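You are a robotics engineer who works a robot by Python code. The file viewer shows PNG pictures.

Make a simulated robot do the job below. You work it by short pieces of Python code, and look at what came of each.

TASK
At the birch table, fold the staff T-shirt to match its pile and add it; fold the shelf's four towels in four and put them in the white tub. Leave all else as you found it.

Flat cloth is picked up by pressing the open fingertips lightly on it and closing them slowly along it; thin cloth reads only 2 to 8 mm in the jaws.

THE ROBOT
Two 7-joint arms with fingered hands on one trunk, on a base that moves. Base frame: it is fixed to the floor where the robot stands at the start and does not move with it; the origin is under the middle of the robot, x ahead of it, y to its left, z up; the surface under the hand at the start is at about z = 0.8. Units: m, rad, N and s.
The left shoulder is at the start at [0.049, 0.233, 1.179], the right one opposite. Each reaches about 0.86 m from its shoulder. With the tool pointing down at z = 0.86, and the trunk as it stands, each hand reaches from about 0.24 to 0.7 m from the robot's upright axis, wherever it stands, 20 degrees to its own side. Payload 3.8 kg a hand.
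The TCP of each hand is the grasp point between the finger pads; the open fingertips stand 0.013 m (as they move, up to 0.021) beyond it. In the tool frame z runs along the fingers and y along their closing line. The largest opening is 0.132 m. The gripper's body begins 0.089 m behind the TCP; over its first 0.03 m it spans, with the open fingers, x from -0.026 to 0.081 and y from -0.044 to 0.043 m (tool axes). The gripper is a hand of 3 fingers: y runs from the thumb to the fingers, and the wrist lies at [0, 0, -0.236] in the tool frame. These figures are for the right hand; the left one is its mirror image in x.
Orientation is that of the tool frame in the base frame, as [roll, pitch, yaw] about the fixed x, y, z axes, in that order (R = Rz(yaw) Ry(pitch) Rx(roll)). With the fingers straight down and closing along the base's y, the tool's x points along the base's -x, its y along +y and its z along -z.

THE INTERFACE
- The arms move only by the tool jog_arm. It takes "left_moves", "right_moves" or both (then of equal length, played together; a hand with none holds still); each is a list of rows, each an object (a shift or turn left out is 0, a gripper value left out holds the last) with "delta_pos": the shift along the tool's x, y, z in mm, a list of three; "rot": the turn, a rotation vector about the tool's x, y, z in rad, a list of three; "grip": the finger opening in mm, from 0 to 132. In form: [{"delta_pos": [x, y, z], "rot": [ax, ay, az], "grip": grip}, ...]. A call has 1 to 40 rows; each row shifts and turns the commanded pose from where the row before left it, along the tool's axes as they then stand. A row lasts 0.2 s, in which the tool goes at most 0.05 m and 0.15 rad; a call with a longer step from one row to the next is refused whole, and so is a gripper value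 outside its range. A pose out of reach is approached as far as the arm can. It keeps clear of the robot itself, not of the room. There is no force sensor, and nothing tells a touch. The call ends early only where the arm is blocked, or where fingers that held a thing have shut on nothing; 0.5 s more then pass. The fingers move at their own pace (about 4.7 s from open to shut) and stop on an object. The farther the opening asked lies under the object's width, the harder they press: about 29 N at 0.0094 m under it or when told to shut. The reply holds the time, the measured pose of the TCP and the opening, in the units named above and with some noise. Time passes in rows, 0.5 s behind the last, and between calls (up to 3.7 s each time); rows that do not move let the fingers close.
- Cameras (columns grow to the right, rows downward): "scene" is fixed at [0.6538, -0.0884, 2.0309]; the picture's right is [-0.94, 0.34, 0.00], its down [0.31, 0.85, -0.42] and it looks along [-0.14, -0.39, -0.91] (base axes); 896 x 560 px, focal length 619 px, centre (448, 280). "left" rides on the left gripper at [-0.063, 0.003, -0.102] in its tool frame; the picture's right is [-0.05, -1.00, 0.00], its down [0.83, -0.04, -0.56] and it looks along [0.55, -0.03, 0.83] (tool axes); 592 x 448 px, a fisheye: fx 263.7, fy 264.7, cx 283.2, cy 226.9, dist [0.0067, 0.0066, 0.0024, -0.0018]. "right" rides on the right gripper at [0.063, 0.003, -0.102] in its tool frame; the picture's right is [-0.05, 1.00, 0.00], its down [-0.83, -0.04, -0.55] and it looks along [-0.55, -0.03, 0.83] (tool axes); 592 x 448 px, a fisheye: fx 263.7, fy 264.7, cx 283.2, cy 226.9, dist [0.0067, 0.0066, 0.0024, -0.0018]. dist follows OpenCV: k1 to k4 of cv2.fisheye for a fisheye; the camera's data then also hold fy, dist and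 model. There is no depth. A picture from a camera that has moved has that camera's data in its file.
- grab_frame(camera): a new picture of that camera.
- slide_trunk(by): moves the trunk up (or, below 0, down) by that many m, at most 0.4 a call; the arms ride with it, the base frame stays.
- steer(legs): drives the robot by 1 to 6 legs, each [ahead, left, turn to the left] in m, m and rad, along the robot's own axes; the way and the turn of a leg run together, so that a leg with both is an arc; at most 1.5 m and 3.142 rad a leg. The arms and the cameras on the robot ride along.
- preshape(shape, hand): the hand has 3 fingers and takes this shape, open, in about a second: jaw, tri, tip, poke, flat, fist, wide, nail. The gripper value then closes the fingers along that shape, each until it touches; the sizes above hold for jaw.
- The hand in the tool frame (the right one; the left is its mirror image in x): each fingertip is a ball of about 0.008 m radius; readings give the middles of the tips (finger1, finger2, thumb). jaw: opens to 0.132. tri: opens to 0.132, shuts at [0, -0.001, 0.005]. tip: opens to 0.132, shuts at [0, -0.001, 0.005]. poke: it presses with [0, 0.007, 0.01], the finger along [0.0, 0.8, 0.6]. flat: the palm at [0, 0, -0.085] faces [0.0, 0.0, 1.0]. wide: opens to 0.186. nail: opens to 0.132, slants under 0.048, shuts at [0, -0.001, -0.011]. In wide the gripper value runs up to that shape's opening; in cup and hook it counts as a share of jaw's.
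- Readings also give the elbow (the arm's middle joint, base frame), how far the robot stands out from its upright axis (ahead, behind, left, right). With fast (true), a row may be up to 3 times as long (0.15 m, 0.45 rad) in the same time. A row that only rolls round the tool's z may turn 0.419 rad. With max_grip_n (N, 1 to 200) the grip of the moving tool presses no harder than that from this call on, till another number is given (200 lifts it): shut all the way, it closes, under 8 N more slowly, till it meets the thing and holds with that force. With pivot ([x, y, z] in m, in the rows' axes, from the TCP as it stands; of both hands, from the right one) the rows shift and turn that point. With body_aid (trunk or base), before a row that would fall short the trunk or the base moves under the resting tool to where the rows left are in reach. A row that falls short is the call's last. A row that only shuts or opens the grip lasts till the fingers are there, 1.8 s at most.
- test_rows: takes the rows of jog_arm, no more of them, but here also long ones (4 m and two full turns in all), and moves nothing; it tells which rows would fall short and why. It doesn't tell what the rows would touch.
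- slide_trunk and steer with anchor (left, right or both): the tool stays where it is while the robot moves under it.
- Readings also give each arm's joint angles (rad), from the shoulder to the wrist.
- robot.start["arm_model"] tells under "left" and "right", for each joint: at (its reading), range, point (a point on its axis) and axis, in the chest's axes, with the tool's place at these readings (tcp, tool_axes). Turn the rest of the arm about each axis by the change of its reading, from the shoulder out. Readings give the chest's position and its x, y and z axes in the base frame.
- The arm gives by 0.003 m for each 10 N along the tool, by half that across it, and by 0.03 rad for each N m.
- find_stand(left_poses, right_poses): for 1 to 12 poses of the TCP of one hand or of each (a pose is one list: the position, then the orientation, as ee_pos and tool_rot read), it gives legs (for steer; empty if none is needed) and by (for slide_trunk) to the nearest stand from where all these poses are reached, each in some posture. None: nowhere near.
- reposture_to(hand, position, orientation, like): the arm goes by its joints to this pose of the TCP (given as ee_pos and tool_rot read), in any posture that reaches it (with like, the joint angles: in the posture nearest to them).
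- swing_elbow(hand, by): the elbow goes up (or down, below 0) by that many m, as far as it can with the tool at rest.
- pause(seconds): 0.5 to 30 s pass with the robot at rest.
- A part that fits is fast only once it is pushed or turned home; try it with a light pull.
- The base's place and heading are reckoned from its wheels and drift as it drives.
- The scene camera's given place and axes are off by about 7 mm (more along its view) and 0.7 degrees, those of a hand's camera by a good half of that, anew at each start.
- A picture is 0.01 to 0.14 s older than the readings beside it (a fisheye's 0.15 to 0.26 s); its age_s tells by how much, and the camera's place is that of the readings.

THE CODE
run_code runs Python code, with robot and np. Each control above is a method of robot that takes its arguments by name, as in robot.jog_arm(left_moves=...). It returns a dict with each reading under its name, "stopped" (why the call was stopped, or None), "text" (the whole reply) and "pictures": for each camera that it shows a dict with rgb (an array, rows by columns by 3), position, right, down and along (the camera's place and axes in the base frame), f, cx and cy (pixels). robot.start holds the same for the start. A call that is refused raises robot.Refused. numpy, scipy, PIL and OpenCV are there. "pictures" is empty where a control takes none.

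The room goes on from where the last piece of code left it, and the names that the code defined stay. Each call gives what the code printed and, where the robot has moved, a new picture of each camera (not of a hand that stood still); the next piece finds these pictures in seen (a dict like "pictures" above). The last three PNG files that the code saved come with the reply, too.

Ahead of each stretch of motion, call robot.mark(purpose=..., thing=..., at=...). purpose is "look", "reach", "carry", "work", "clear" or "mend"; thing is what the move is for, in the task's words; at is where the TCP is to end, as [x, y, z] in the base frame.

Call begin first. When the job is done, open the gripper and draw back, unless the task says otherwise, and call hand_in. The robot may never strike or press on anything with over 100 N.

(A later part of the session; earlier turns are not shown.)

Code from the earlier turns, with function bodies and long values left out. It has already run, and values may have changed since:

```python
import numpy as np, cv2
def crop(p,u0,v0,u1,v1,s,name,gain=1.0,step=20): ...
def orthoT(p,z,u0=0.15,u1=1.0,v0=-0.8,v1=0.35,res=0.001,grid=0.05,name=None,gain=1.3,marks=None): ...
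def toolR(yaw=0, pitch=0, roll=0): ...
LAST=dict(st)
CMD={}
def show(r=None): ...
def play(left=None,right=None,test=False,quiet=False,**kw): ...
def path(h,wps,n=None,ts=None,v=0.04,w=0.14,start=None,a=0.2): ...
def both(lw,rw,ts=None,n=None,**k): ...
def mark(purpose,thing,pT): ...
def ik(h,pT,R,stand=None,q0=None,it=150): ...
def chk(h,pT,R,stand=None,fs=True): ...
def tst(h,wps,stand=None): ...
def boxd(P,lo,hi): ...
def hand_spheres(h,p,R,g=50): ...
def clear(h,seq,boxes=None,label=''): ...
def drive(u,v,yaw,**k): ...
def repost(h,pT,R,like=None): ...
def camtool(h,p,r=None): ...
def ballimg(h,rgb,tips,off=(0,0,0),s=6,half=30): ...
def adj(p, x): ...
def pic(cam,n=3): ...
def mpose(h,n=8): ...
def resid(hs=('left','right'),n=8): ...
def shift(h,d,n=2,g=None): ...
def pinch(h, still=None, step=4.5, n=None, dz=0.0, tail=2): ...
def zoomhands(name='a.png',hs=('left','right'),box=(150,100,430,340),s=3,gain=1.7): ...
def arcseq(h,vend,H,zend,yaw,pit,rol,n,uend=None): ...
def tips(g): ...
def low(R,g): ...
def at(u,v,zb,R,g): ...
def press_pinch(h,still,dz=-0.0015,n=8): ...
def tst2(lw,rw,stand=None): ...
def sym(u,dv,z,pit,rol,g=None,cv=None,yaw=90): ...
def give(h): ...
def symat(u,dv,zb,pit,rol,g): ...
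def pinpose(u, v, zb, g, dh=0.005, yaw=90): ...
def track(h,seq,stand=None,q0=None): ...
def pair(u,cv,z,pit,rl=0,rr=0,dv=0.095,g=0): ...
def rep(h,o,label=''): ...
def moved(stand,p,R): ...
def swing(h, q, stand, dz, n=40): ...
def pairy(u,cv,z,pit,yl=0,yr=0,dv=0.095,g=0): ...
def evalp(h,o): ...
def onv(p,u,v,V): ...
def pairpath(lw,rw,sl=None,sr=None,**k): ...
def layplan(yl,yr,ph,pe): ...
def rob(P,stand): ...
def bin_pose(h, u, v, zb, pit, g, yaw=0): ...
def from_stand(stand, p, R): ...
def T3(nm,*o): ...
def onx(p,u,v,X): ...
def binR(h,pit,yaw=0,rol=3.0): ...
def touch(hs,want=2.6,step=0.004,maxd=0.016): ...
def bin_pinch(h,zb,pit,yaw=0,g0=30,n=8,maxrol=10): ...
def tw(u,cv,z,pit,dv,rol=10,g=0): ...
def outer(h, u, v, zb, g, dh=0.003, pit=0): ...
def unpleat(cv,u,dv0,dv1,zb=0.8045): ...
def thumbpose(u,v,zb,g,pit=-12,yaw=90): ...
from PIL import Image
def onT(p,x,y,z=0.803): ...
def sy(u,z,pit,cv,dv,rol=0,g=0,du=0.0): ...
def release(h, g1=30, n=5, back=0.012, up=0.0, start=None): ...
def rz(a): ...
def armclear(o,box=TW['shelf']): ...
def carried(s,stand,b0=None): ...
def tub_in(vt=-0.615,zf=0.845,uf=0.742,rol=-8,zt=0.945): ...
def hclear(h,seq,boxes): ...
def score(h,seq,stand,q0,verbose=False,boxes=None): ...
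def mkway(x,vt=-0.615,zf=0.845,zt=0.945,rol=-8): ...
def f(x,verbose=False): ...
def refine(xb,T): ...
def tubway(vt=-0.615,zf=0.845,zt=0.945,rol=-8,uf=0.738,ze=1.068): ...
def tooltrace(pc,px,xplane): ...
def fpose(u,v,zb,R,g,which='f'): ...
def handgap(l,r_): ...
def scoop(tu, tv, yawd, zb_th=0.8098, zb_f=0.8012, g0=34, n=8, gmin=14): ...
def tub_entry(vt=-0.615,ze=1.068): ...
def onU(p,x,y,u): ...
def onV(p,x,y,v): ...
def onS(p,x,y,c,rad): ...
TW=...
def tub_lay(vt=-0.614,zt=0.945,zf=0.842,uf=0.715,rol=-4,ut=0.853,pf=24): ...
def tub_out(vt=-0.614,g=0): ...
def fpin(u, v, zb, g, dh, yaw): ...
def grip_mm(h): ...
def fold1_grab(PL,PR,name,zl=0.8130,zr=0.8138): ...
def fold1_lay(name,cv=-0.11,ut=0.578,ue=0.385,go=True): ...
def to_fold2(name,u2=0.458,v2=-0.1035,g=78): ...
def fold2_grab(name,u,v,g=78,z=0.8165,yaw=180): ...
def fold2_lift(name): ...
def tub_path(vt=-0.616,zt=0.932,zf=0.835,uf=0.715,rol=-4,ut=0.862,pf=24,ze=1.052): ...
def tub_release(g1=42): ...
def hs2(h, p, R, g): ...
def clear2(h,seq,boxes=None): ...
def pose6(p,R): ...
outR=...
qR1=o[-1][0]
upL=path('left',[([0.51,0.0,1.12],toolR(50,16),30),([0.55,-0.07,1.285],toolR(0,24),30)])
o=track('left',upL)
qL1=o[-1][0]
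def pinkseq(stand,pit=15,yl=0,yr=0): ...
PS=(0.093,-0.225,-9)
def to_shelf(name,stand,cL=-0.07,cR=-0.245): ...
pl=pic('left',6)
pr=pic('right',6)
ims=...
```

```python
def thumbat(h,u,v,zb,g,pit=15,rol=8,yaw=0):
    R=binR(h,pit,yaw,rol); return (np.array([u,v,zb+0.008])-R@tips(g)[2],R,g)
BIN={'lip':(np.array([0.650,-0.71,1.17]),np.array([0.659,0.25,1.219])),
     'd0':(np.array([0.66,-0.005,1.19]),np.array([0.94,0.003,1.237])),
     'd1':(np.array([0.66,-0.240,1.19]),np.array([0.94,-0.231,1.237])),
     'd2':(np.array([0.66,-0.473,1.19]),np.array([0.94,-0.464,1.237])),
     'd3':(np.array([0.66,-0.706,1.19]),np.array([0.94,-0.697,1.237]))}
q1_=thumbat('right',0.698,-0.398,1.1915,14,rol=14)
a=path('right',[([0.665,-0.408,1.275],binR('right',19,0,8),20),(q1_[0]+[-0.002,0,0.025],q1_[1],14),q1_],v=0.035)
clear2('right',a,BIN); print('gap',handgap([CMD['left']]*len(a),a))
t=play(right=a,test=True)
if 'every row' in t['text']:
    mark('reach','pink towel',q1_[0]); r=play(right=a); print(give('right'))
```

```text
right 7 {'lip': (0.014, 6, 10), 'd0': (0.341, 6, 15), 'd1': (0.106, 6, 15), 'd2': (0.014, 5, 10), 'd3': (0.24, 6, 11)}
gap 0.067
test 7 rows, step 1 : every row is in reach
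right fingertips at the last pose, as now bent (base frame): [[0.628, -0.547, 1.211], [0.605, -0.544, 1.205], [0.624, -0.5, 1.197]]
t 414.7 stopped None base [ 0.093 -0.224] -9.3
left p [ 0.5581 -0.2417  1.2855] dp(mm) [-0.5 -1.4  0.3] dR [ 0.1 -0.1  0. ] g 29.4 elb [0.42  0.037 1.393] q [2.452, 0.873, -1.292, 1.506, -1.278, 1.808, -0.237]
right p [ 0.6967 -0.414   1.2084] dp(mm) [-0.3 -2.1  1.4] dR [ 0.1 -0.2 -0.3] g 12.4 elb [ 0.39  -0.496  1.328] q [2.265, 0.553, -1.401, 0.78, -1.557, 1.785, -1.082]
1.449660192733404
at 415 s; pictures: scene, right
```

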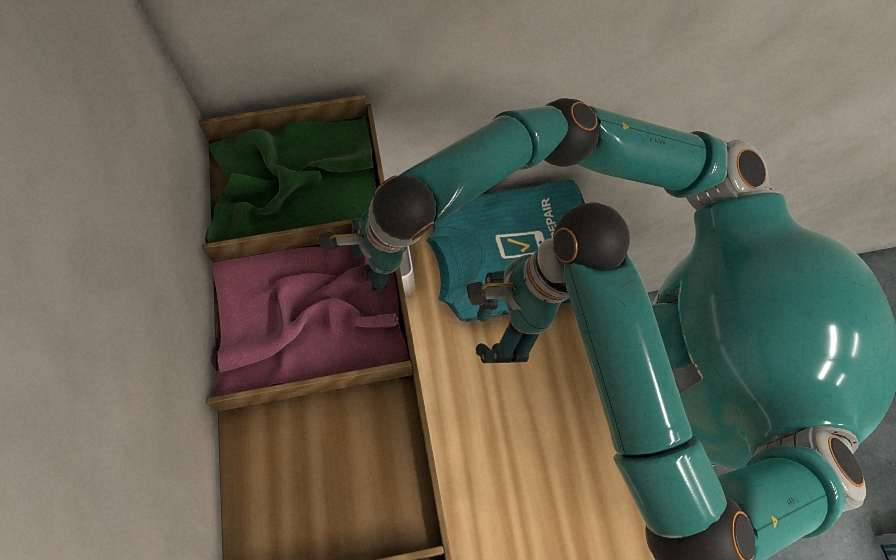

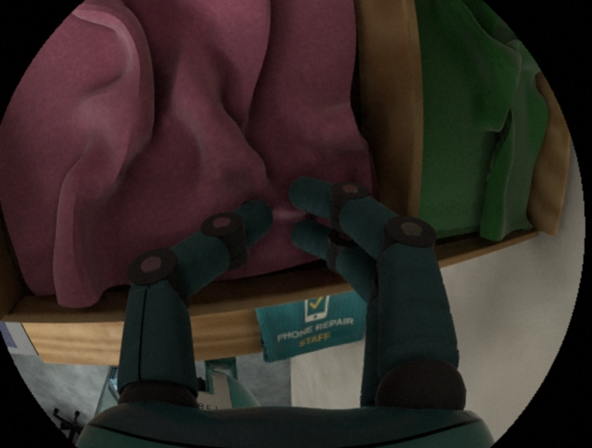

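```python
q2_=thumbat('right',0.70,-0.357,1.1908,14,rol=14)
a=path('right',[q2_],n=5)
hov=at(0.697,-0.405,1.213,binR('right',15),30)
b=path('right',[(q2_[0]+[0,0,0.02],q2_[1],18),hov],start=a[-1],n=6)
clear2('right',a+b,BIN); print('gap',handgap([CMD['left']]*len(a+b),a+b))
mark('work','pink towel',hov[0]); r=play(right=a+b)
pr=pic('right',5); crop(pr,120,100,450,330,3,'c2.png',2.6)
orthoT(pr,1.197,0.64,0.80,-0.50,-0.26,0.0003,gain=2.6,name='o.png',marks=[CMD['right'][0]+CMD['right'][1]@t_ for t_ in tips(30)]);
```

```text
right 11 {'lip': (0.014, 0, 10), 'd0': (0.3, 5, 15), 'd1': (0.065, 4, 15), 'd2': (0.012, 10, 10), 'd3': (0.235, 10, 11)}
gap 0.034
t 417.8 stopped None base [ 0.093 -0.224] -9.3
left p [ 0.5586 -0.2417  1.2852] dp(mm) [-0.1 -1.4  0. ] dR [ 0.1 -0.   0. ] g 29.4 elb [0.42  0.037 1.392] q [2.452, 0.873, -1.292, 1.506, -1.278, 1.808, -0.237]
right p [ 0.6972 -0.4062  1.2275] dp(mm) [ 0.2 -1.2  0.1] dR [-0.  -0.1  0.1] g 29.3 elb [ 0.388 -0.506  1.331] q [2.26, 0.585, -1.312, 0.71, -1.473, 1.766, -1.103]
at 418 s; pictures: scene, right, c2.png, o.png
```

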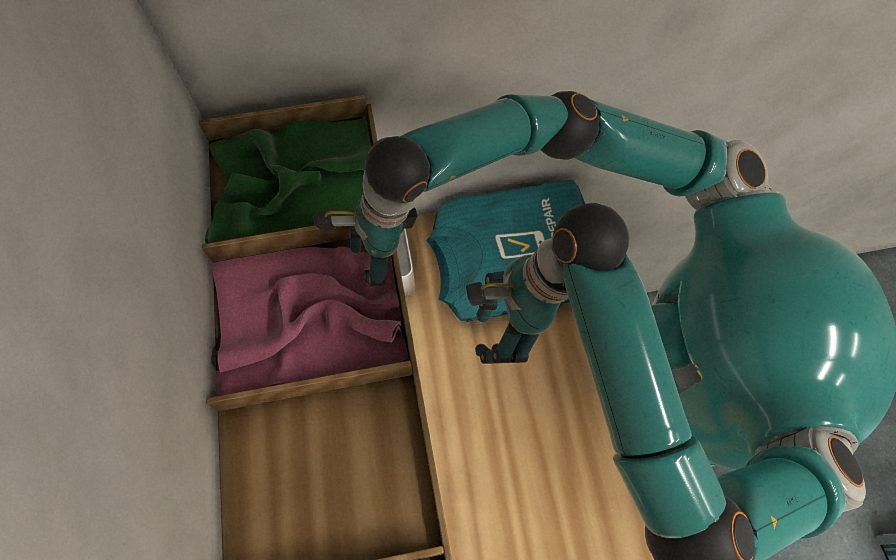

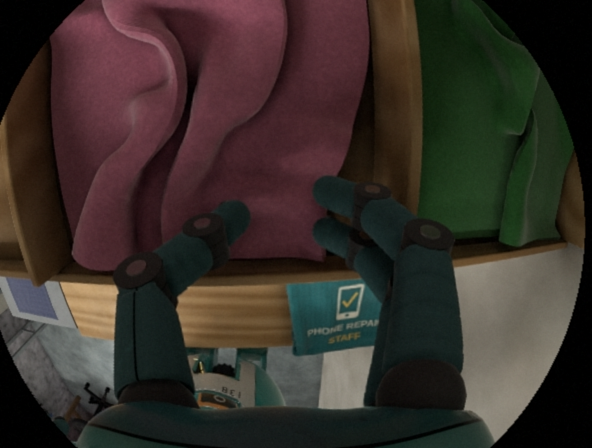

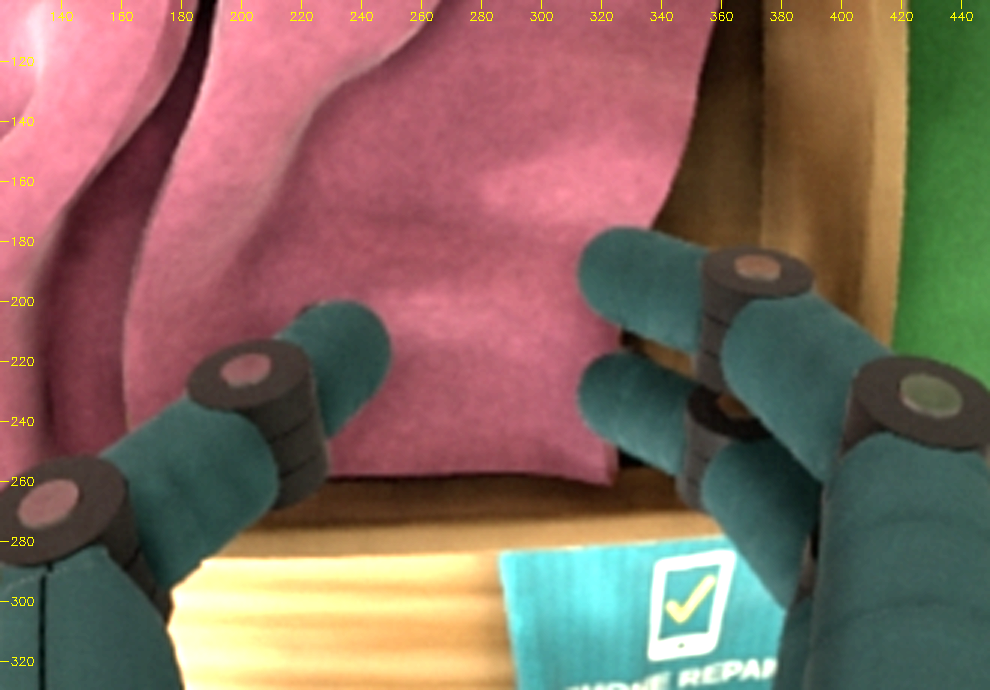

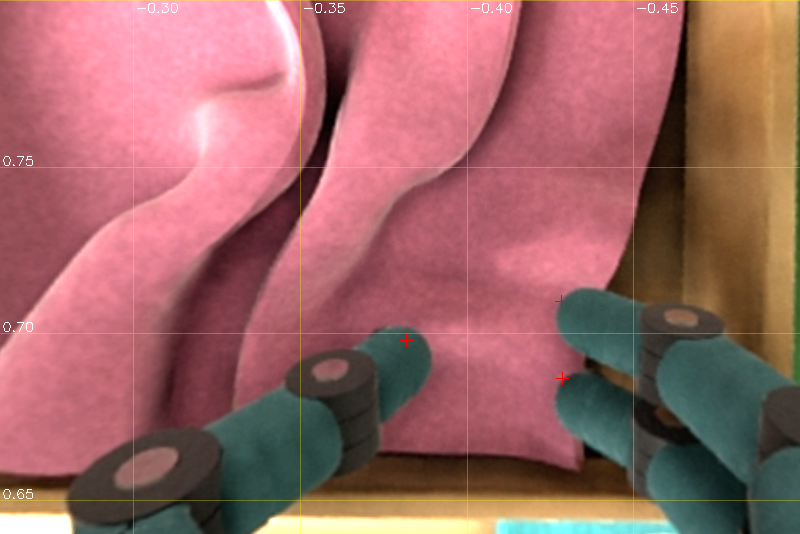

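```python
def bin_grab(h,name,u,v,zb=1.1905,pit=15,yaw=0,g0=32):
    q=at(u,v,zb+0.002,binR(h,pit,yaw),g0)
    a=path(h,[q],n=3); old=CMD[h]; CMD[h]=a[-1]; b=bin_pinch(h,zb,pit,yaw,g0=g0); CMD[h]=old
    if clear2(h,a+b,BIN)<0.002: print('too close'); return
    mark('reach',name,q[0]); return play(**{h:a+b[:-1]})
r=bin_grab('right','pink towel',0.694,-0.402)
```

```text
right 14 {'lip': (0.011, 13, 10), 'd0': (0.32, 10, 15), 'd1': (0.085, 10, 15), 'd2': (0.008, 3, 11), 'd3': (0.235, 0, 11)}
t 421.2 stopped None base [ 0.093 -0.224] -9.3
left p [ 0.5584 -0.2418  1.2851] dp(mm) [-0.3 -1.5 -0.1] dR [ 0.1 -0.   0. ] g 29.4 elb [0.42  0.037 1.392] q [2.452, 0.873, -1.292, 1.506, -1.278, 1.808, -0.237]
right p [ 0.6937 -0.3886  1.2051] dp(mm) [-0.3 -0.7  0.9] dR [ 0.2  0.  -0.1] g 0.0 elb [ 0.392 -0.493  1.326] q [2.258, 0.541, -1.363, 0.789, -1.522, 1.772, -1.035]
at 421 s; pictures: scene, right
```

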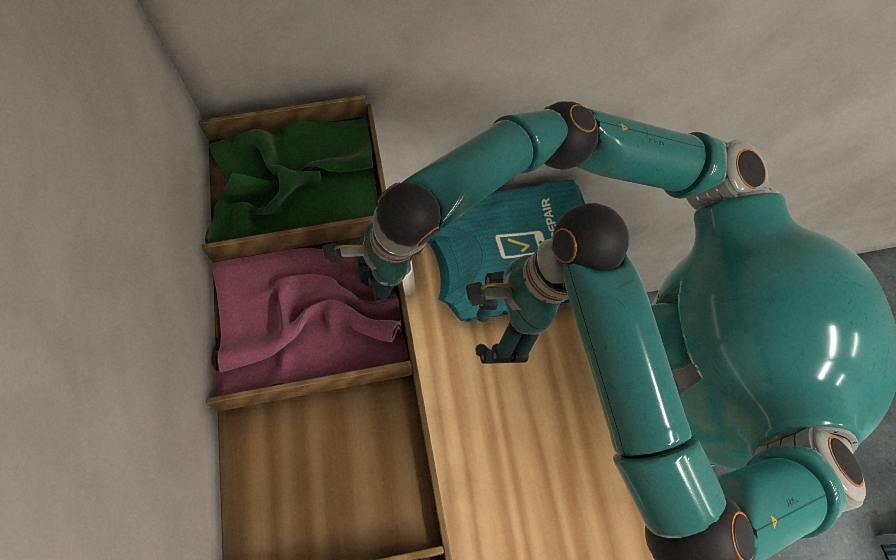

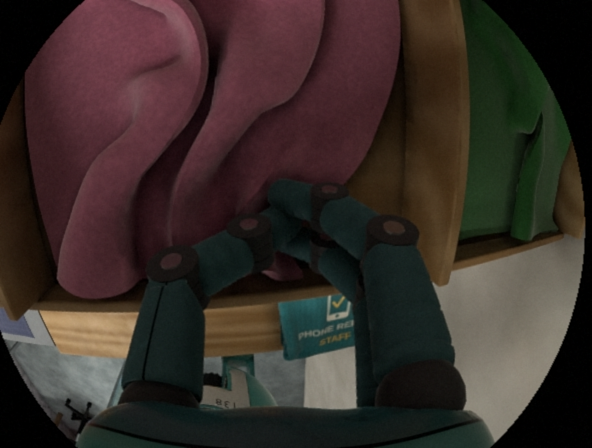

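```python
mark('mend','pink towel',[0.694,-0.385,1.228])
hov=at(0.694,-0.385,1.212,binR('right',15,0,6),32)
a=path('right',[(CMD['right'][0]+[0,0,0.012],CMD['right'][1],8),hov],n=6)
r=play(right=a)
pr=pic('right',5); crop(pr,120,100,450,330,3,'c2.png',2.6)
orthoT(pr,1.197,0.64,0.80,-0.50,-0.26,0.0003,gain=2.6,name='o.png',marks=[CMD['right'][0]+CMD['right'][1]@t_ for t_ in tips(32)]);
```

```text
t 422.8 stopped None base [ 0.093 -0.224] -9.3
left p [ 0.5585 -0.2415  1.2852] dp(mm) [-0.1 -1.2  0. ] dR [ 0.1 -0.   0. ] g 29.4 elb [0.42  0.037 1.392] q [2.452, 0.873, -1.292, 1.506, -1.278, 1.808, -0.237]
right p [ 0.6941 -0.3855  1.2269] dp(mm) [ 0.1 -0.5  0.5] dR [-0.  -0.2 -0. ] g 30.4 elb [ 0.389 -0.487  1.333] q [2.283, 0.529, -1.332, 0.7, -1.494, 1.782, -1.077]
at 423 s; pictures: scene, right, c2.png, o.png
```

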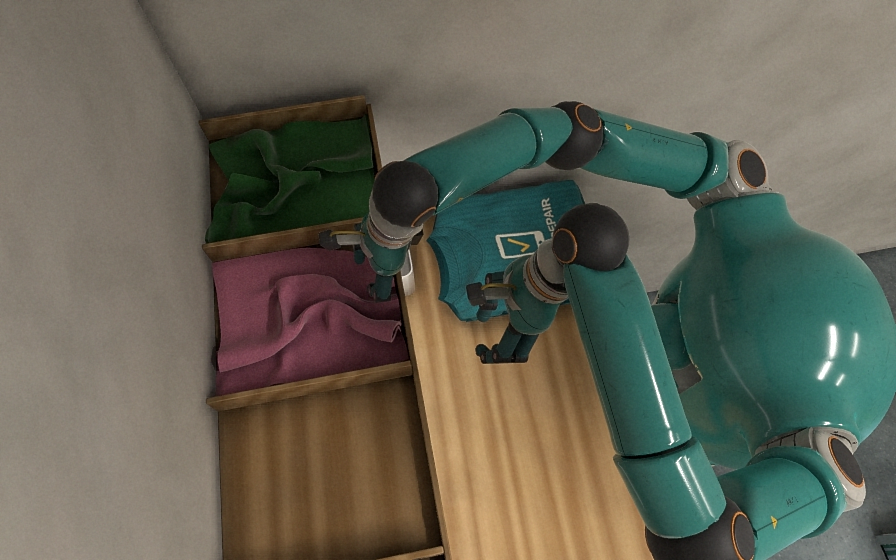

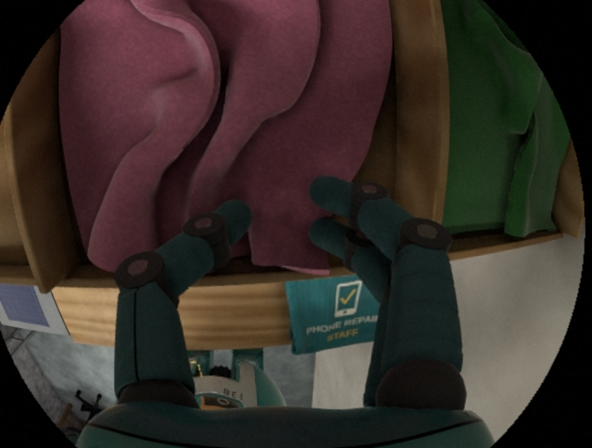

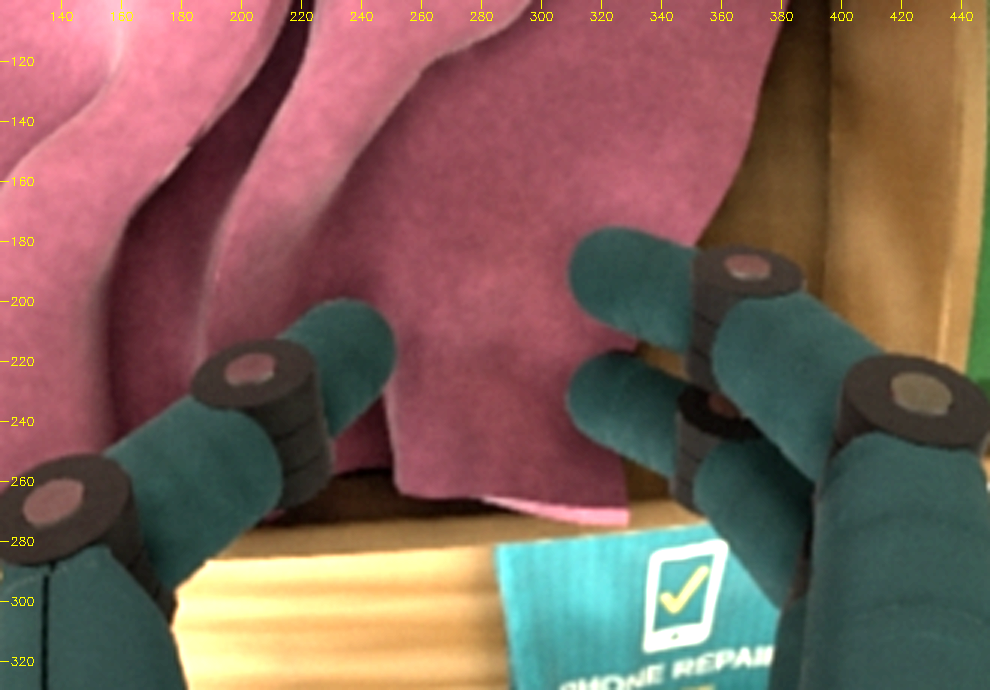

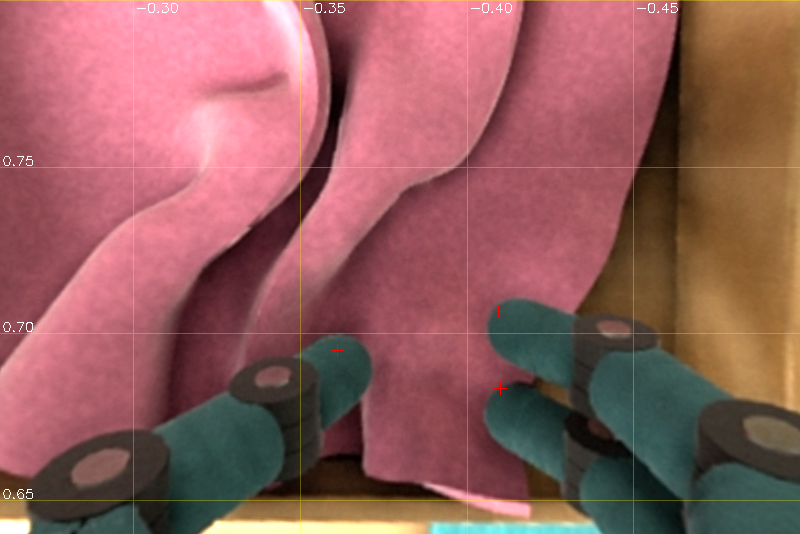

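```python
def bin_press(h,name,u,v,zb=1.1895,pit=11,yaw=0,g0=34,want=2.6):
    s=1 if h=='left' else -1
    rol=np.degrees(np.arcsin((0.012*np.sin(np.radians(pit))+0.0007)/(g0/1000+0.0166)))
    q=at(u,v,zb,binR(h,pit,yaw,rol),g0)
    a=path(h,[(q[0]+[0,0,0.014],q[1],g0),q],n=4)
    if clear2(h,a,BIN)<0.002: print('too close'); return None
    t=play(**{h:a},test=True)
    if 'every row' not in t['text']: return None
    mark('reach',name,q[0]); play(**{h:a},quiet=True); print('give',give(h))
    z0=CMD[h][0][2]; touch([h],want=want,step=0.002,maxd=0.005); show()
    return zb+CMD[h][0][2]-z0
zb=bin_press('right','pink towel',0.703,-0.389); print(zb)
```

```text
right 4 {'lip': (0.02, 3, 10), 'd0': (0.318, 0, 15), 'd1': (0.085, 3, 15), 'd2': (0.018, 3, 11), 'd3': (0.249, 3, 11)}
test 4 rows, step 1 : every row is in reach
right fingertips at the last pose, as now bent (base frame): [[0.638, -0.526, 1.202], [0.614, -0.523, 1.197], [0.634, -0.476, 1.198]]
give 3.385497112099456
t 424.0 stopped None base [ 0.093 -0.224] -9.3
left p [ 0.558  -0.2417  1.2854] dp(mm) [-0.6 -1.4  0.2] dR [ 0.1 -0.   0. ] g 29.4 elb [0.42  0.037 1.393] q [2.452, 0.873, -1.292, 1.506, -1.279, 1.806, -0.237]
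right p [ 0.7025 -0.3894  1.2063] dp(mm) [-0.5 -0.4  3.4] dR [ 0.  -0.3 -0.1] g 33.0 elb [ 0.396 -0.465  1.32 ] q [2.255, 0.45, -1.328, 0.504, -1.475, 1.796, -1.18]
1.1895000000000002
at 424 s; pictures: scene, right
```

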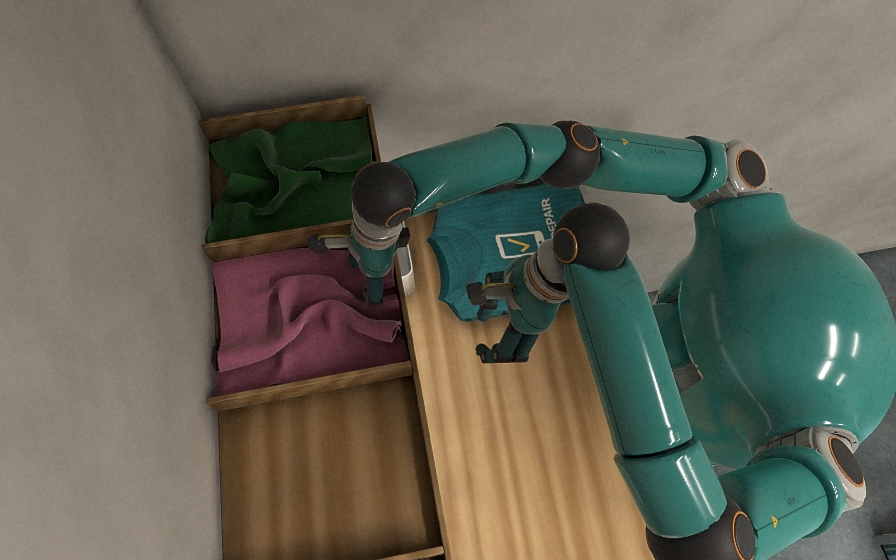

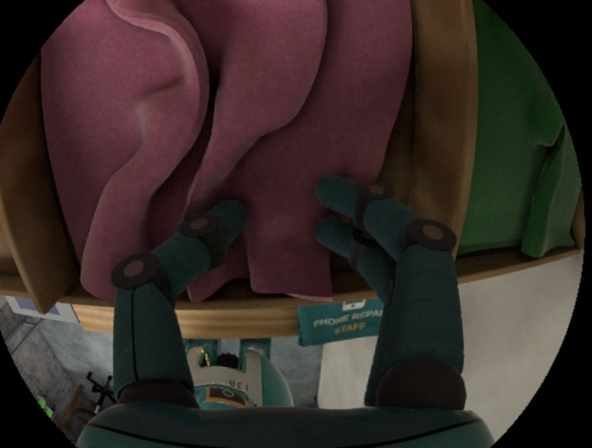

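```python
b=bin_pinch('right',1.189,11,0,g0=34,n=9,maxrol=8)
r=play(right=b[1:-1])
```

```text
t 426.5 stopped None base [ 0.093 -0.224] -9.3
left p [ 0.5584 -0.2418  1.2852] dp(mm) [-0.3 -1.5  0. ] dR [ 0.1 -0.   0. ] g 29.4 elb [0.419 0.037 1.392] q [2.452, 0.873, -1.292, 1.506, -1.278, 1.808, -0.237]
right p [ 0.702  -0.3756  1.2035] dp(mm) [-1.  -1.5  1.1] dR [-0.1  0.1 -0.1] g 10.9 elb [ 0.397 -0.431  1.317] q [2.285, 0.349, -1.37, 0.393, -1.513, 1.82, -1.222]
at 427 s; pictures: scene, right
```

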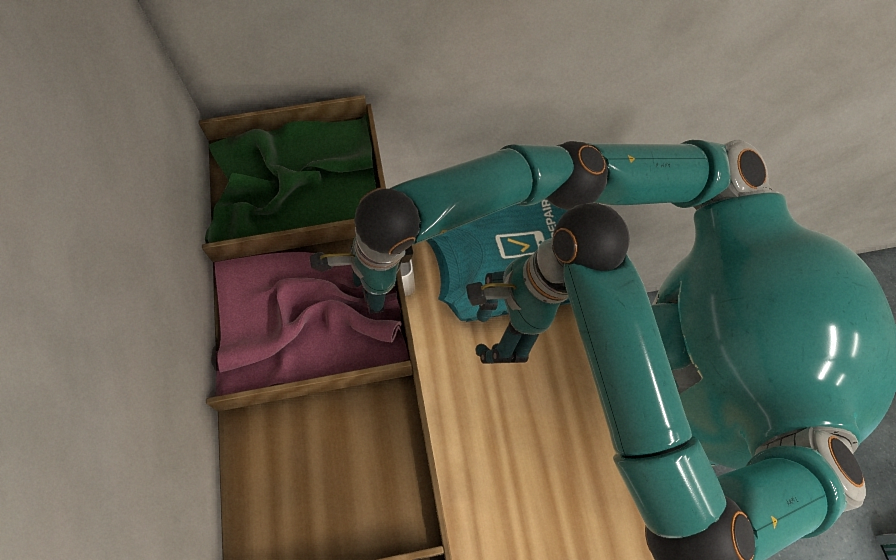

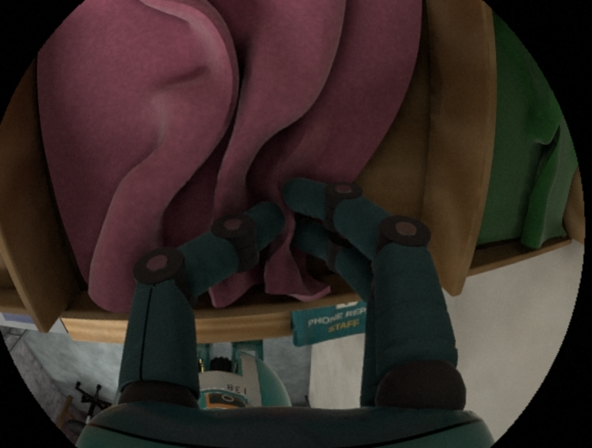

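```python
rw=[([0.697,-0.395,1.245],binR('right',16,0,2),0),([0.692,-0.45,1.265],binR('right',18,0,-4),0),([0.69,-0.515,1.262],binR('right',18,0,-8),0)]
lw=[([0.58,-0.245,1.285],binR('left',22,-5),32),([0.635,-0.275,1.28],binR('left',19),34),at(0.69,-0.303,1.228,binR('left',15),34)]
l,r_=both(lw,rw,ts=[0.28,0.62,1.0],v=0.028)
print('gap',handgap(l,r_)); clear2('left',l,BIN); clear2('right',r_,BIN); rep('left',track('left',l)); rep('right',track('right',r_))
t=play(left=l,right=r_,test=True)
if 'every row' in t['text']:
    mark('work','pink towel',r_[-1][0]); r=play(left=l,right=r_)
    pl=pic('left',5)
    orthoT(pl,1.197,0.64,0.80,-0.44,-0.20,0.0003,gain=2.6,name='o.png',marks=[CMD['left'][0]+CMD['left'][1]@t_ for t_ in tips(34)])
```

```text
gap 0.069
left 9 {'lip': (0.019, 8, 5), 'd0': (0.215, 2, 10), 'd1': (0.02, 8, 6), 'd2': (0.106, 8, 15), 'd3': (0.333, 8, 15)}
right 9 {'lip': (0.02, 0, 10), 'd0': (0.311, 0, 15), 'd1': (0.077, 0, 15), 'd2': (0.011, 5, 9), 'd3': (0.133, 8, 11)}
    left maxerr 0.0003 elb vmin -0.142 zmin 1.34 end elb [ 0.42 -0.14  1.34] wr vmin -0.315 margins [0.52 0.7  1.13 0.33 1.44 0.16 2.15]
    right maxerr 0.0002 elb vmin -0.585 zmin 1.32 end elb [ 0.36 -0.58  1.33] wr vmin -0.546 margins [0.67 0.78 1.21 0.39 1.36 0.19 1.73]
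test 9 rows, step 1 : every row is in reach
left fingertips at the last pose, as now bent (base frame): [[0.647, -0.393, 1.242], [0.624, -0.389, 1.236], [0.627, -0.437, 1.237]]
right fingertips at the last pose, as now bent (base frame): [[0.606, -0.634, 1.261], [0.583, -0.632, 1.253], [0.596, -0.616, 1.263]]
t 429.1 stopped None base [ 0.093 -0.224] -9.3
left p [ 0.6897 -0.3044  1.242 ] dp(mm) [-0.3 -1.4 -0.3] dR [-0.1 -0.3 -0.2] g 32.4 elb [ 0.425 -0.138  1.34 ] q [2.388, 0.309, -1.449, 0.393, -1.403, 1.824, -0.838]
right p [ 0.6897 -0.5156  1.2616] dp(mm) [-0.3 -0.6 -0.4] dR [ 0.1 -0.1 -0.1] g 8.8 elb [ 0.362 -0.588  1.332] q [2.21, 0.843, -1.218, 0.721, -1.398, 1.754, -1.258]
at 429 s; pictures: scene, right, left, o.png
```

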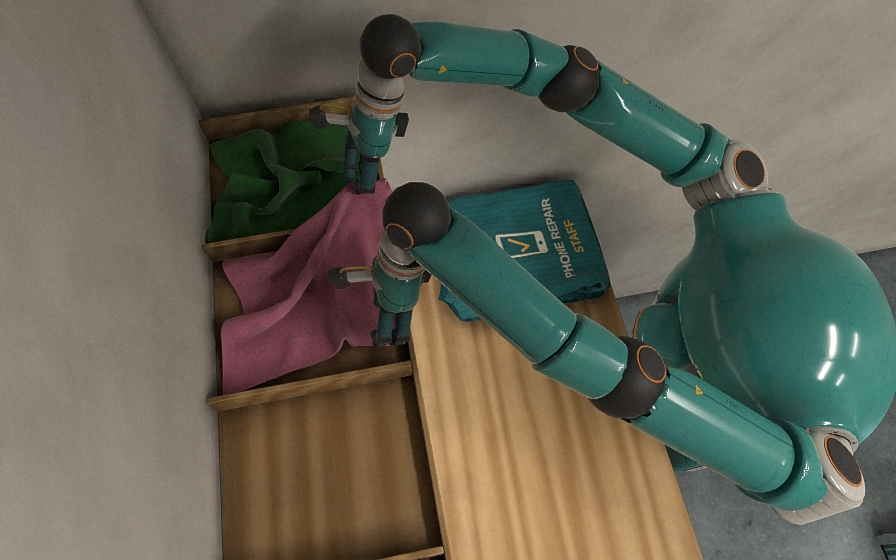

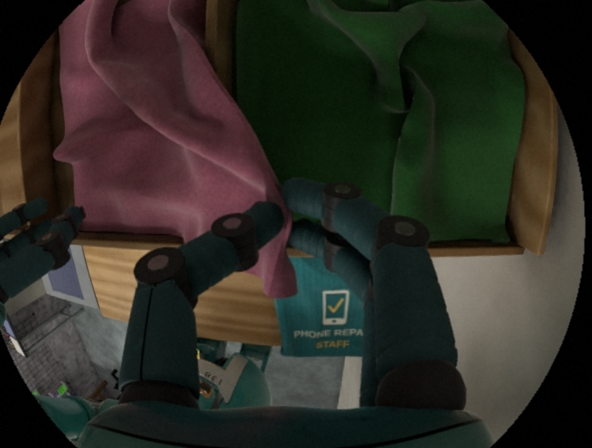

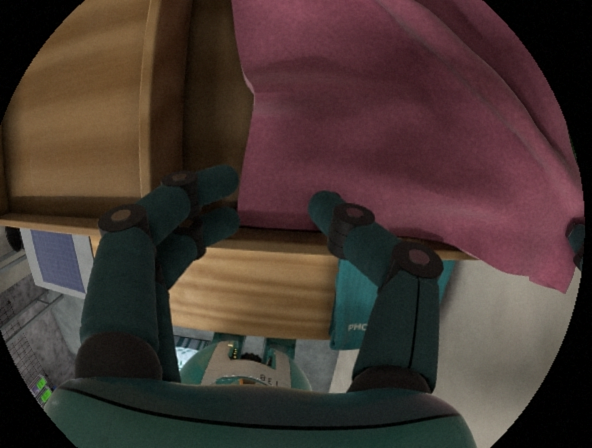

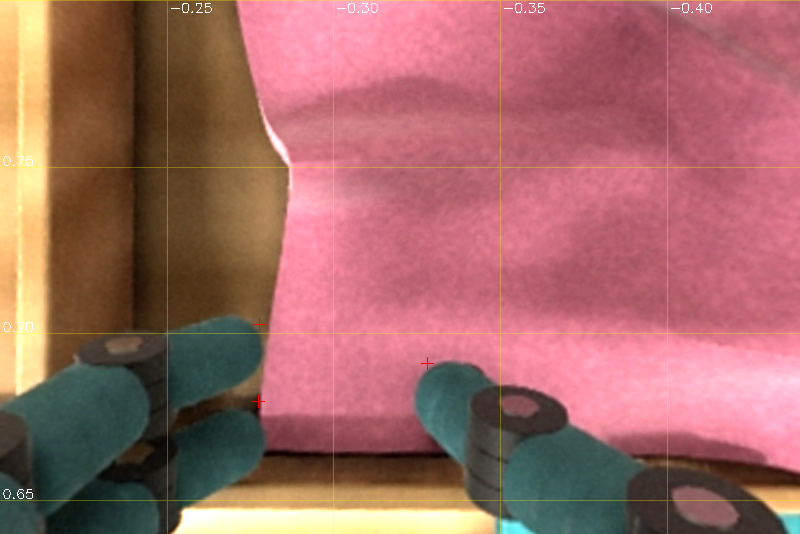

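```python
def bin_pose(h,u,v,zb,pit,yaw,g0=34):
    rol=np.degrees(np.arcsin((0.012*np.sin(np.radians(pit))+0.0007)/(g0/1000+0.0166)))
    return at(u,v,zb,binR(h,pit,yaw,rol),g0)
q=bin_pose('left',0.699,-0.3195,1.1895,13,-12)
l=path('left',[(q[0]+[0,0,0.016],q[1],34),q],n=5); r_=shift('right',[0,0.014,-0.002],3)
print((q[0]+tips(34)@q[1].T).round(3)); clear2('left',l,BIN); rep('left',track('left',l))
t=play(left=l,right=r_,test=True)
if 'every row' in t['text']:
    mark('reach','pink towel',q[0]); r=play(left=l,right=r_); print(give('left'))
```

```text
[[ 0.694 -0.292  1.198]
 [ 0.717 -0.297  1.203]
 [ 0.695 -0.344  1.198]]
left 5 {'lip': (0.019, 4, 14), 'd0': (0.247, 0, 7), 'd1': (0.019, 4, 7), 'd2': (0.083, 4, 15), 'd3': (0.316, 4, 15)}
    left maxerr 0.0062 elb vmin -0.188 zmin 1.31 end elb [ 0.41 -0.19  1.31] wr vmin -0.324 margins [0.57 0.53 1.1  0.02 1.45 0.17 1.8 ]
test 5 rows, step 1 : left hand would fall short: row 1, 2 (row 1: the arm is stretched; short by 0.003 m and 0.017 rad; another posture of the arm reaches the last pose; with body_aid the robot looks for a place from which the rows are in reach)
left fingertips at the last pose, as now bent (base frame): [[0.658, -0.413, 1.202], [0.636, -0.404, 1.196], [0.628, -0.455, 1.197]]
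right fingertips at the last pose, as now bent (base frame): [[0.608, -0.619, 1.259], [0.586, -0.616, 1.251], [0.599, -0.602, 1.26]]
at 429 s; pictures: scene
```

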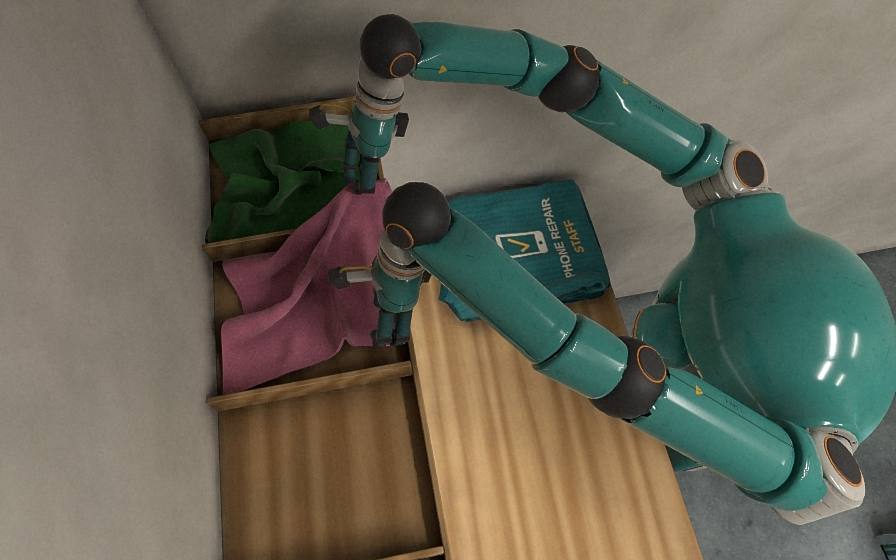

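```python
st=(0.094,-0.265,-10.5)
rep('right',track('right',[CMD['right']],st)); rep('left',track('left',l,st))
mark('reach','pink towel',q[0])
cl,cr=CMD['left'],CMD['right']
drive(*st,anchor='both')
q=bin_pose('left',0.70,-0.3195,1.1895,11,-8)
l=path('left',[(q[0]+[0,0,0.016],q[1],34),q],n=5); r_=path('right',[(cr[0]+[0,0.014,-0.002],cr[1],0)],n=3)
print(CMD['left'][2],CMD['right'][2]); clear2('left',l,BIN); rep('left',track('left',l))
t=play(left=l,right=r_,test=True)
pl=pic('left',3); orthoT(pl,1.197,0.64,0.80,-0.44,-0.20,0.0003,gain=2.6,name='o.png',marks=[q[0]+q[1]@t_ for t_ in tips(34)]);
```

```text
right maxerr 0.0001 elb vmin -0.606 zmin 1.33 end elb [ 0.37 -0.61  1.33] wr vmin -0.546 margins [0.74 1.16 1.35 0.68 1.47 0.27 1.81]
    left maxerr 0.0003 elb vmin -0.123 zmin 1.33 end elb [ 0.46 -0.11  1.33] wr vmin -0.324 margins [0.62 0.91 1.13 0.65 1.48 0.19 2.09]
t 430.8 stopped None base [ 0.093 -0.264] -10.4
left p [ 0.6904 -0.3034  1.2416] dp(mm) [0. 0. 0.] dR [0. 0. 0.] g 32.4 elb [ 0.452 -0.106  1.352] q [2.349, 0.567, -1.431, 0.775, -1.384, 1.819, -0.689]
right p [ 0.6903 -0.5148  1.2615] dp(mm) [0. 0. 0.] dR [0. 0. 0.] g 8.8 elb [ 0.365 -0.607  1.334] q [2.231, 0.757, -1.213, 0.723, -1.395, 1.74, -1.192]
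34.0 0.0
left 5 {'lip': (0.021, 0, 5), 'd0': (0.248, 0, 7), 'd1': (0.02, 4, 7), 'd2': (0.082, 4, 15), 'd3': (0.315, 4, 15)}
    left maxerr 0.0002 elb vmin -0.138 zmin 1.33 end elb [ 0.46 -0.12  1.33] wr vmin -0.327 margins [0.62 0.86 1.13 0.54 1.48 0.18 2.11]
test 5 rows, step 1 : every row is in reach
left fingertips at the last pose, as now bent (base frame): [[0.657, -0.411, 1.201], [0.635, -0.404, 1.196], [0.63, -0.456, 1.198]]
right fingertips at the last pose, as now bent (base frame): [[0.608, -0.619, 1.259], [0.586, -0.616, 1.251], [0.599, -0.602, 1.26]]
at 431 s; pictures: scene, o.png
```

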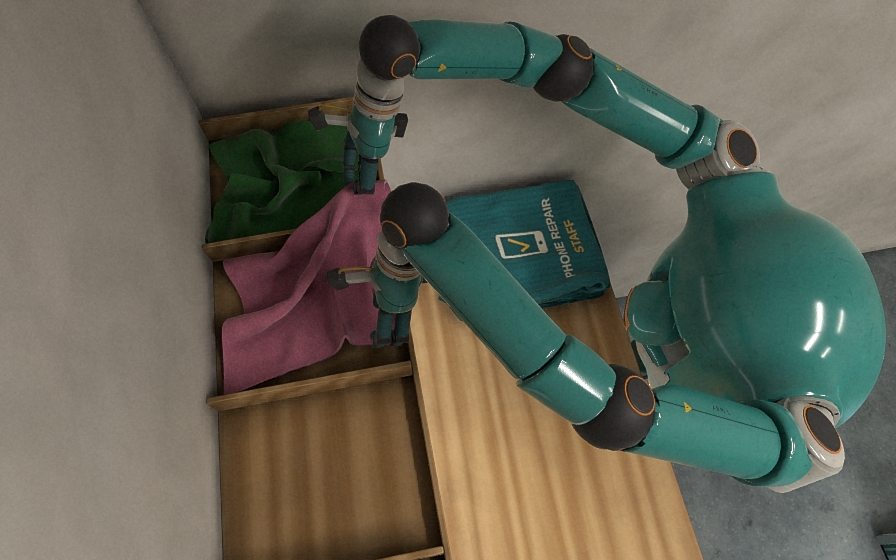

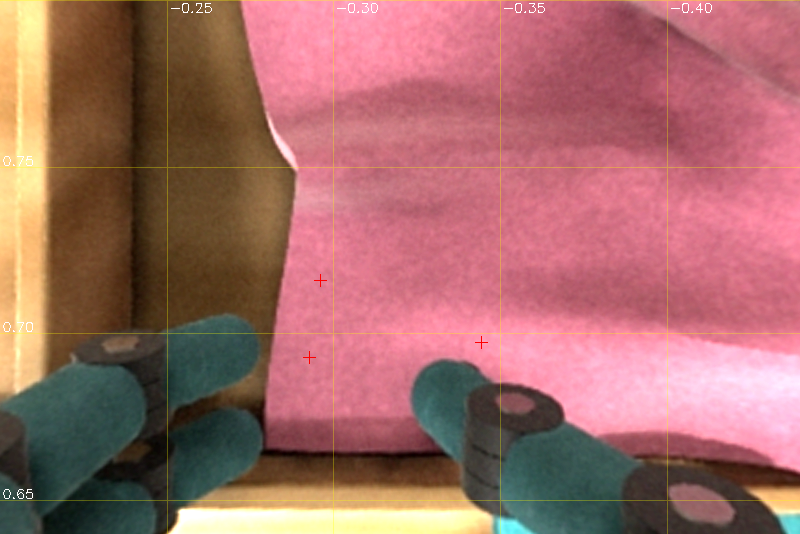

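```python
r=play(left=l,right=r_,quiet=True); print(give('left'))
z0=CMD['left'][0][2]; touch(['left'],want=3.0,step=0.002,maxd=0.005); zb=1.1895+CMD['left'][0][2]-z0; print(zb,give('left'))
b=bin_pinch('left',zb-0.0005,11,-8,g0=34,n=9,maxrol=8)
r=play(left=b[1:-1])
```

```text
4.985497112099502
1.1895000000000002 4.985497112099502
t 434.3 stopped None base [ 0.093 -0.264] -10.4
left p [ 0.6965 -0.3325  1.2057] dp(mm) [-1.4  1.7  3.3] dR [ 0.  -0.3  0.2] g 10.4 elb [ 0.446 -0.166  1.326] q [2.318, 0.368, -1.463, 0.506, -1.414, 1.841, -0.93]
right p [ 0.6892 -0.5013  1.2606] dp(mm) [-0.8 -0.3  0.6] dR [-0.1 -0.1 -0. ] g 8.8 elb [ 0.367 -0.603  1.334] q [2.231, 0.744, -1.211, 0.744, -1.393, 1.735, -1.159]
at 434 s; pictures: scene, right, left
```

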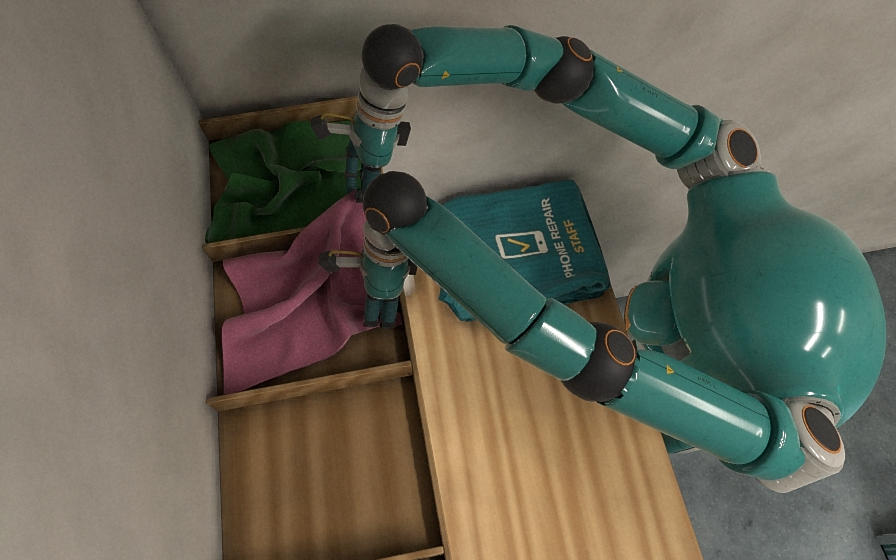

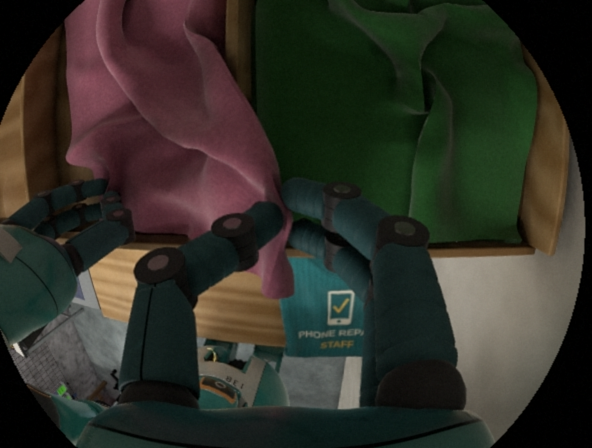

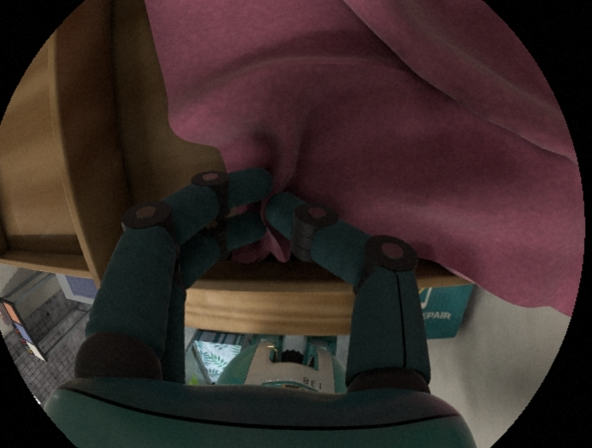

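```python
def twy(u,cv,z,pit,dv,rol=10,yaw=0,g=0):
    e=rz(yaw)@np.array([0,dv,0]); c=np.array([u,cv,z])
    return (c+e,rz(yaw)@toolR(0,pit,-rol),g),(c-e,rz(yaw)@toolR(180,pit,rol),g)
def pull_off(W,v=0.035):
    l,r_=pairpath([w[0] for w in W],[w[1] for w in W],v=v)
    print('gap',handgap(l,r_)); clear2('left',l,BIN); clear2('right',r_,BIN); rep('left',track('left',l)); rep('right',track('right',r_))
    return l,r_
for W in ([twy(0.685,-0.385,1.268,19,0.092,6),twy(0.60,-0.345,1.295,14,0.096,10,-3),twy(0.50,-0.28,1.26,0,0.098,10,-7),twy(0.455,-0.23,1.135,-16,0.098,10,-10)],
          [twy(0.685,-0.385,1.268,19,0.092,6),twy(0.60,-0.33,1.295,12,0.096,10,-3),twy(0.51,-0.25,1.26,-3,0.098,10,-7),twy(0.46,-0.20,1.135,-18,0.098,10,-10)]):
    l,r_=pull_off(W)
t=play(left=l,right=r_,test=True)
```

```text
gap 0.072
left 17 {'lip': (0.019, 0, 6), 'd0': (0.141, 16, 4), 'd1': (0.031, 2, 6), 'd2': (0.08, 0, 15), 'd3': (0.312, 0, 15)}
right 17 {'lip': (0.03, 0, 9), 'd0': (0.343, 16, 15), 'd1': (0.157, 16, 4), 'd2': (0.016, 0, 13), 'd3': (0.149, 0, 11)}
    left maxerr 0.0001 elb vmin -0.146 zmin 1.3 end elb [0.41 0.15 1.3 ] wr vmin -0.344 margins [0.6  0.83 1.12 0.56 1.46 0.14 2.13]
    right maxerr 0.0002 elb vmin -0.644 zmin 1.29 end elb [ 0.37 -0.64  1.29] wr vmin -0.528 margins [0.68 1.13 1.35 0.71 1.45 0.13 1.85]
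gap 0.073
left 18 {'lip': (0.019, 0, 6), 'd0': (0.111, 17, 4), 'd1': (0.032, 2, 6), 'd2': (0.08, 0, 15), 'd3': (0.312, 0, 15)}
right 18 {'lip': (0.03, 0, 9), 'd0': (0.314, 17, 15), 'd1': (0.131, 17, 4), 'd2': (0.016, 0, 13), 'd3': (0.149, 0, 11)}
    left maxerr 0.0001 elb vmin -0.146 zmin 1.29 end elb [0.4  0.17 1.29] wr vmin -0.345 margins [0.61 0.83 1.12 0.56 1.46 0.08 2.13]
    right maxerr 0.0002 elb vmin -0.617 zmin 1.28 end elb [ 0.39 -0.61  1.28] wr vmin -0.528 margins [0.67 1.11 1.35 0.71 1.45 0.11 1.85]
test 18 rows, step 1 : every row is in reach
left fingertips at the last pose, as now bent (base frame): [[0.466, -0.179, 1.136], [0.445, -0.169, 1.142], [0.452, -0.187, 1.144]]
right fingertips at the last pose, as now bent (base frame): [[0.394, -0.377, 1.126], [0.372, -0.372, 1.133], [0.389, -0.36, 1.135]]
at 434 s; pictures: scene
```

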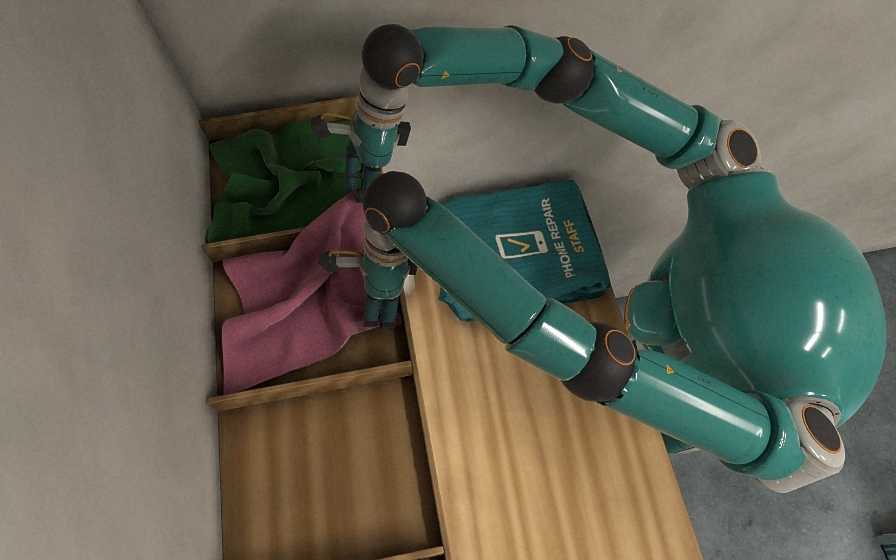

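```python
W=[twy(0.685,-0.385,1.268,19,0.092,6),twy(0.60,-0.335,1.295,13,0.096,10,-3),twy(0.505,-0.26,1.255,-1,0.098,10,-7),twy(0.45,-0.205,1.13,-15,0.098,10,-10)]
l,r_=pull_off(W,v=0.03)
t=play(left=l,right=r_,test=True)
if 'every row' in t['text']:
    mark('carry','pink towel',r_[-1][0]); r=play(left=l,right=r_)
```

```text
gap 0.072
left 21 {'lip': (0.019, 0, 6), 'd0': (0.123, 20, 4), 'd1': (0.032, 2, 6), 'd2': (0.078, 0, 15), 'd3': (0.311, 0, 15)}
right 21 {'lip': (0.03, 0, 9), 'd0': (0.325, 20, 15), 'd1': (0.146, 20, 4), 'd2': (0.016, 1, 13), 'd3': (0.148, 0, 11)}
    left maxerr 0.0001 elb vmin -0.149 zmin 1.29 end elb [0.4  0.18 1.29] wr vmin -0.347 margins [0.61 0.82 1.12 0.54 1.46 0.13 2.12]
    right maxerr 0.0002 elb vmin -0.623 zmin 1.29 end elb [ 0.38 -0.62  1.29] wr vmin -0.529 margins [0.67 1.11 1.35 0.7  1.46 0.13 1.84]
test 21 rows, step 1 : every row is in reach
left fingertips at the last pose, as now bent (base frame): [[0.454, -0.181, 1.123], [0.433, -0.171, 1.128], [0.44, -0.189, 1.131]]
right fingertips at the last pose, as now bent (base frame): [[0.384, -0.38, 1.122], [0.362, -0.375, 1.128], [0.379, -0.363, 1.13]]
t 439.5 stopped None base [ 0.093 -0.264] -10.4
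left p [ 0.4654 -0.1093  1.1294] dp(mm) [-1.6 -0.8 -0.6] dR [0.1 0.  0.1] g 7.8 elb [0.396 0.177 1.286] q [1.963, 1.471, -1.216, 1.97, -0.81, 1.747, -0.534]
right p [ 0.4327 -0.3028  1.1306] dp(mm) [-0.3 -1.3  0.6] dR [0.2 0.1 0. ] g 8.3 elb [ 0.374 -0.626  1.301] q [2.107, 0.78, -1.213, 1.719, -0.883, 1.569, -0.126]
at 440 s; pictures: scene, right, left
```

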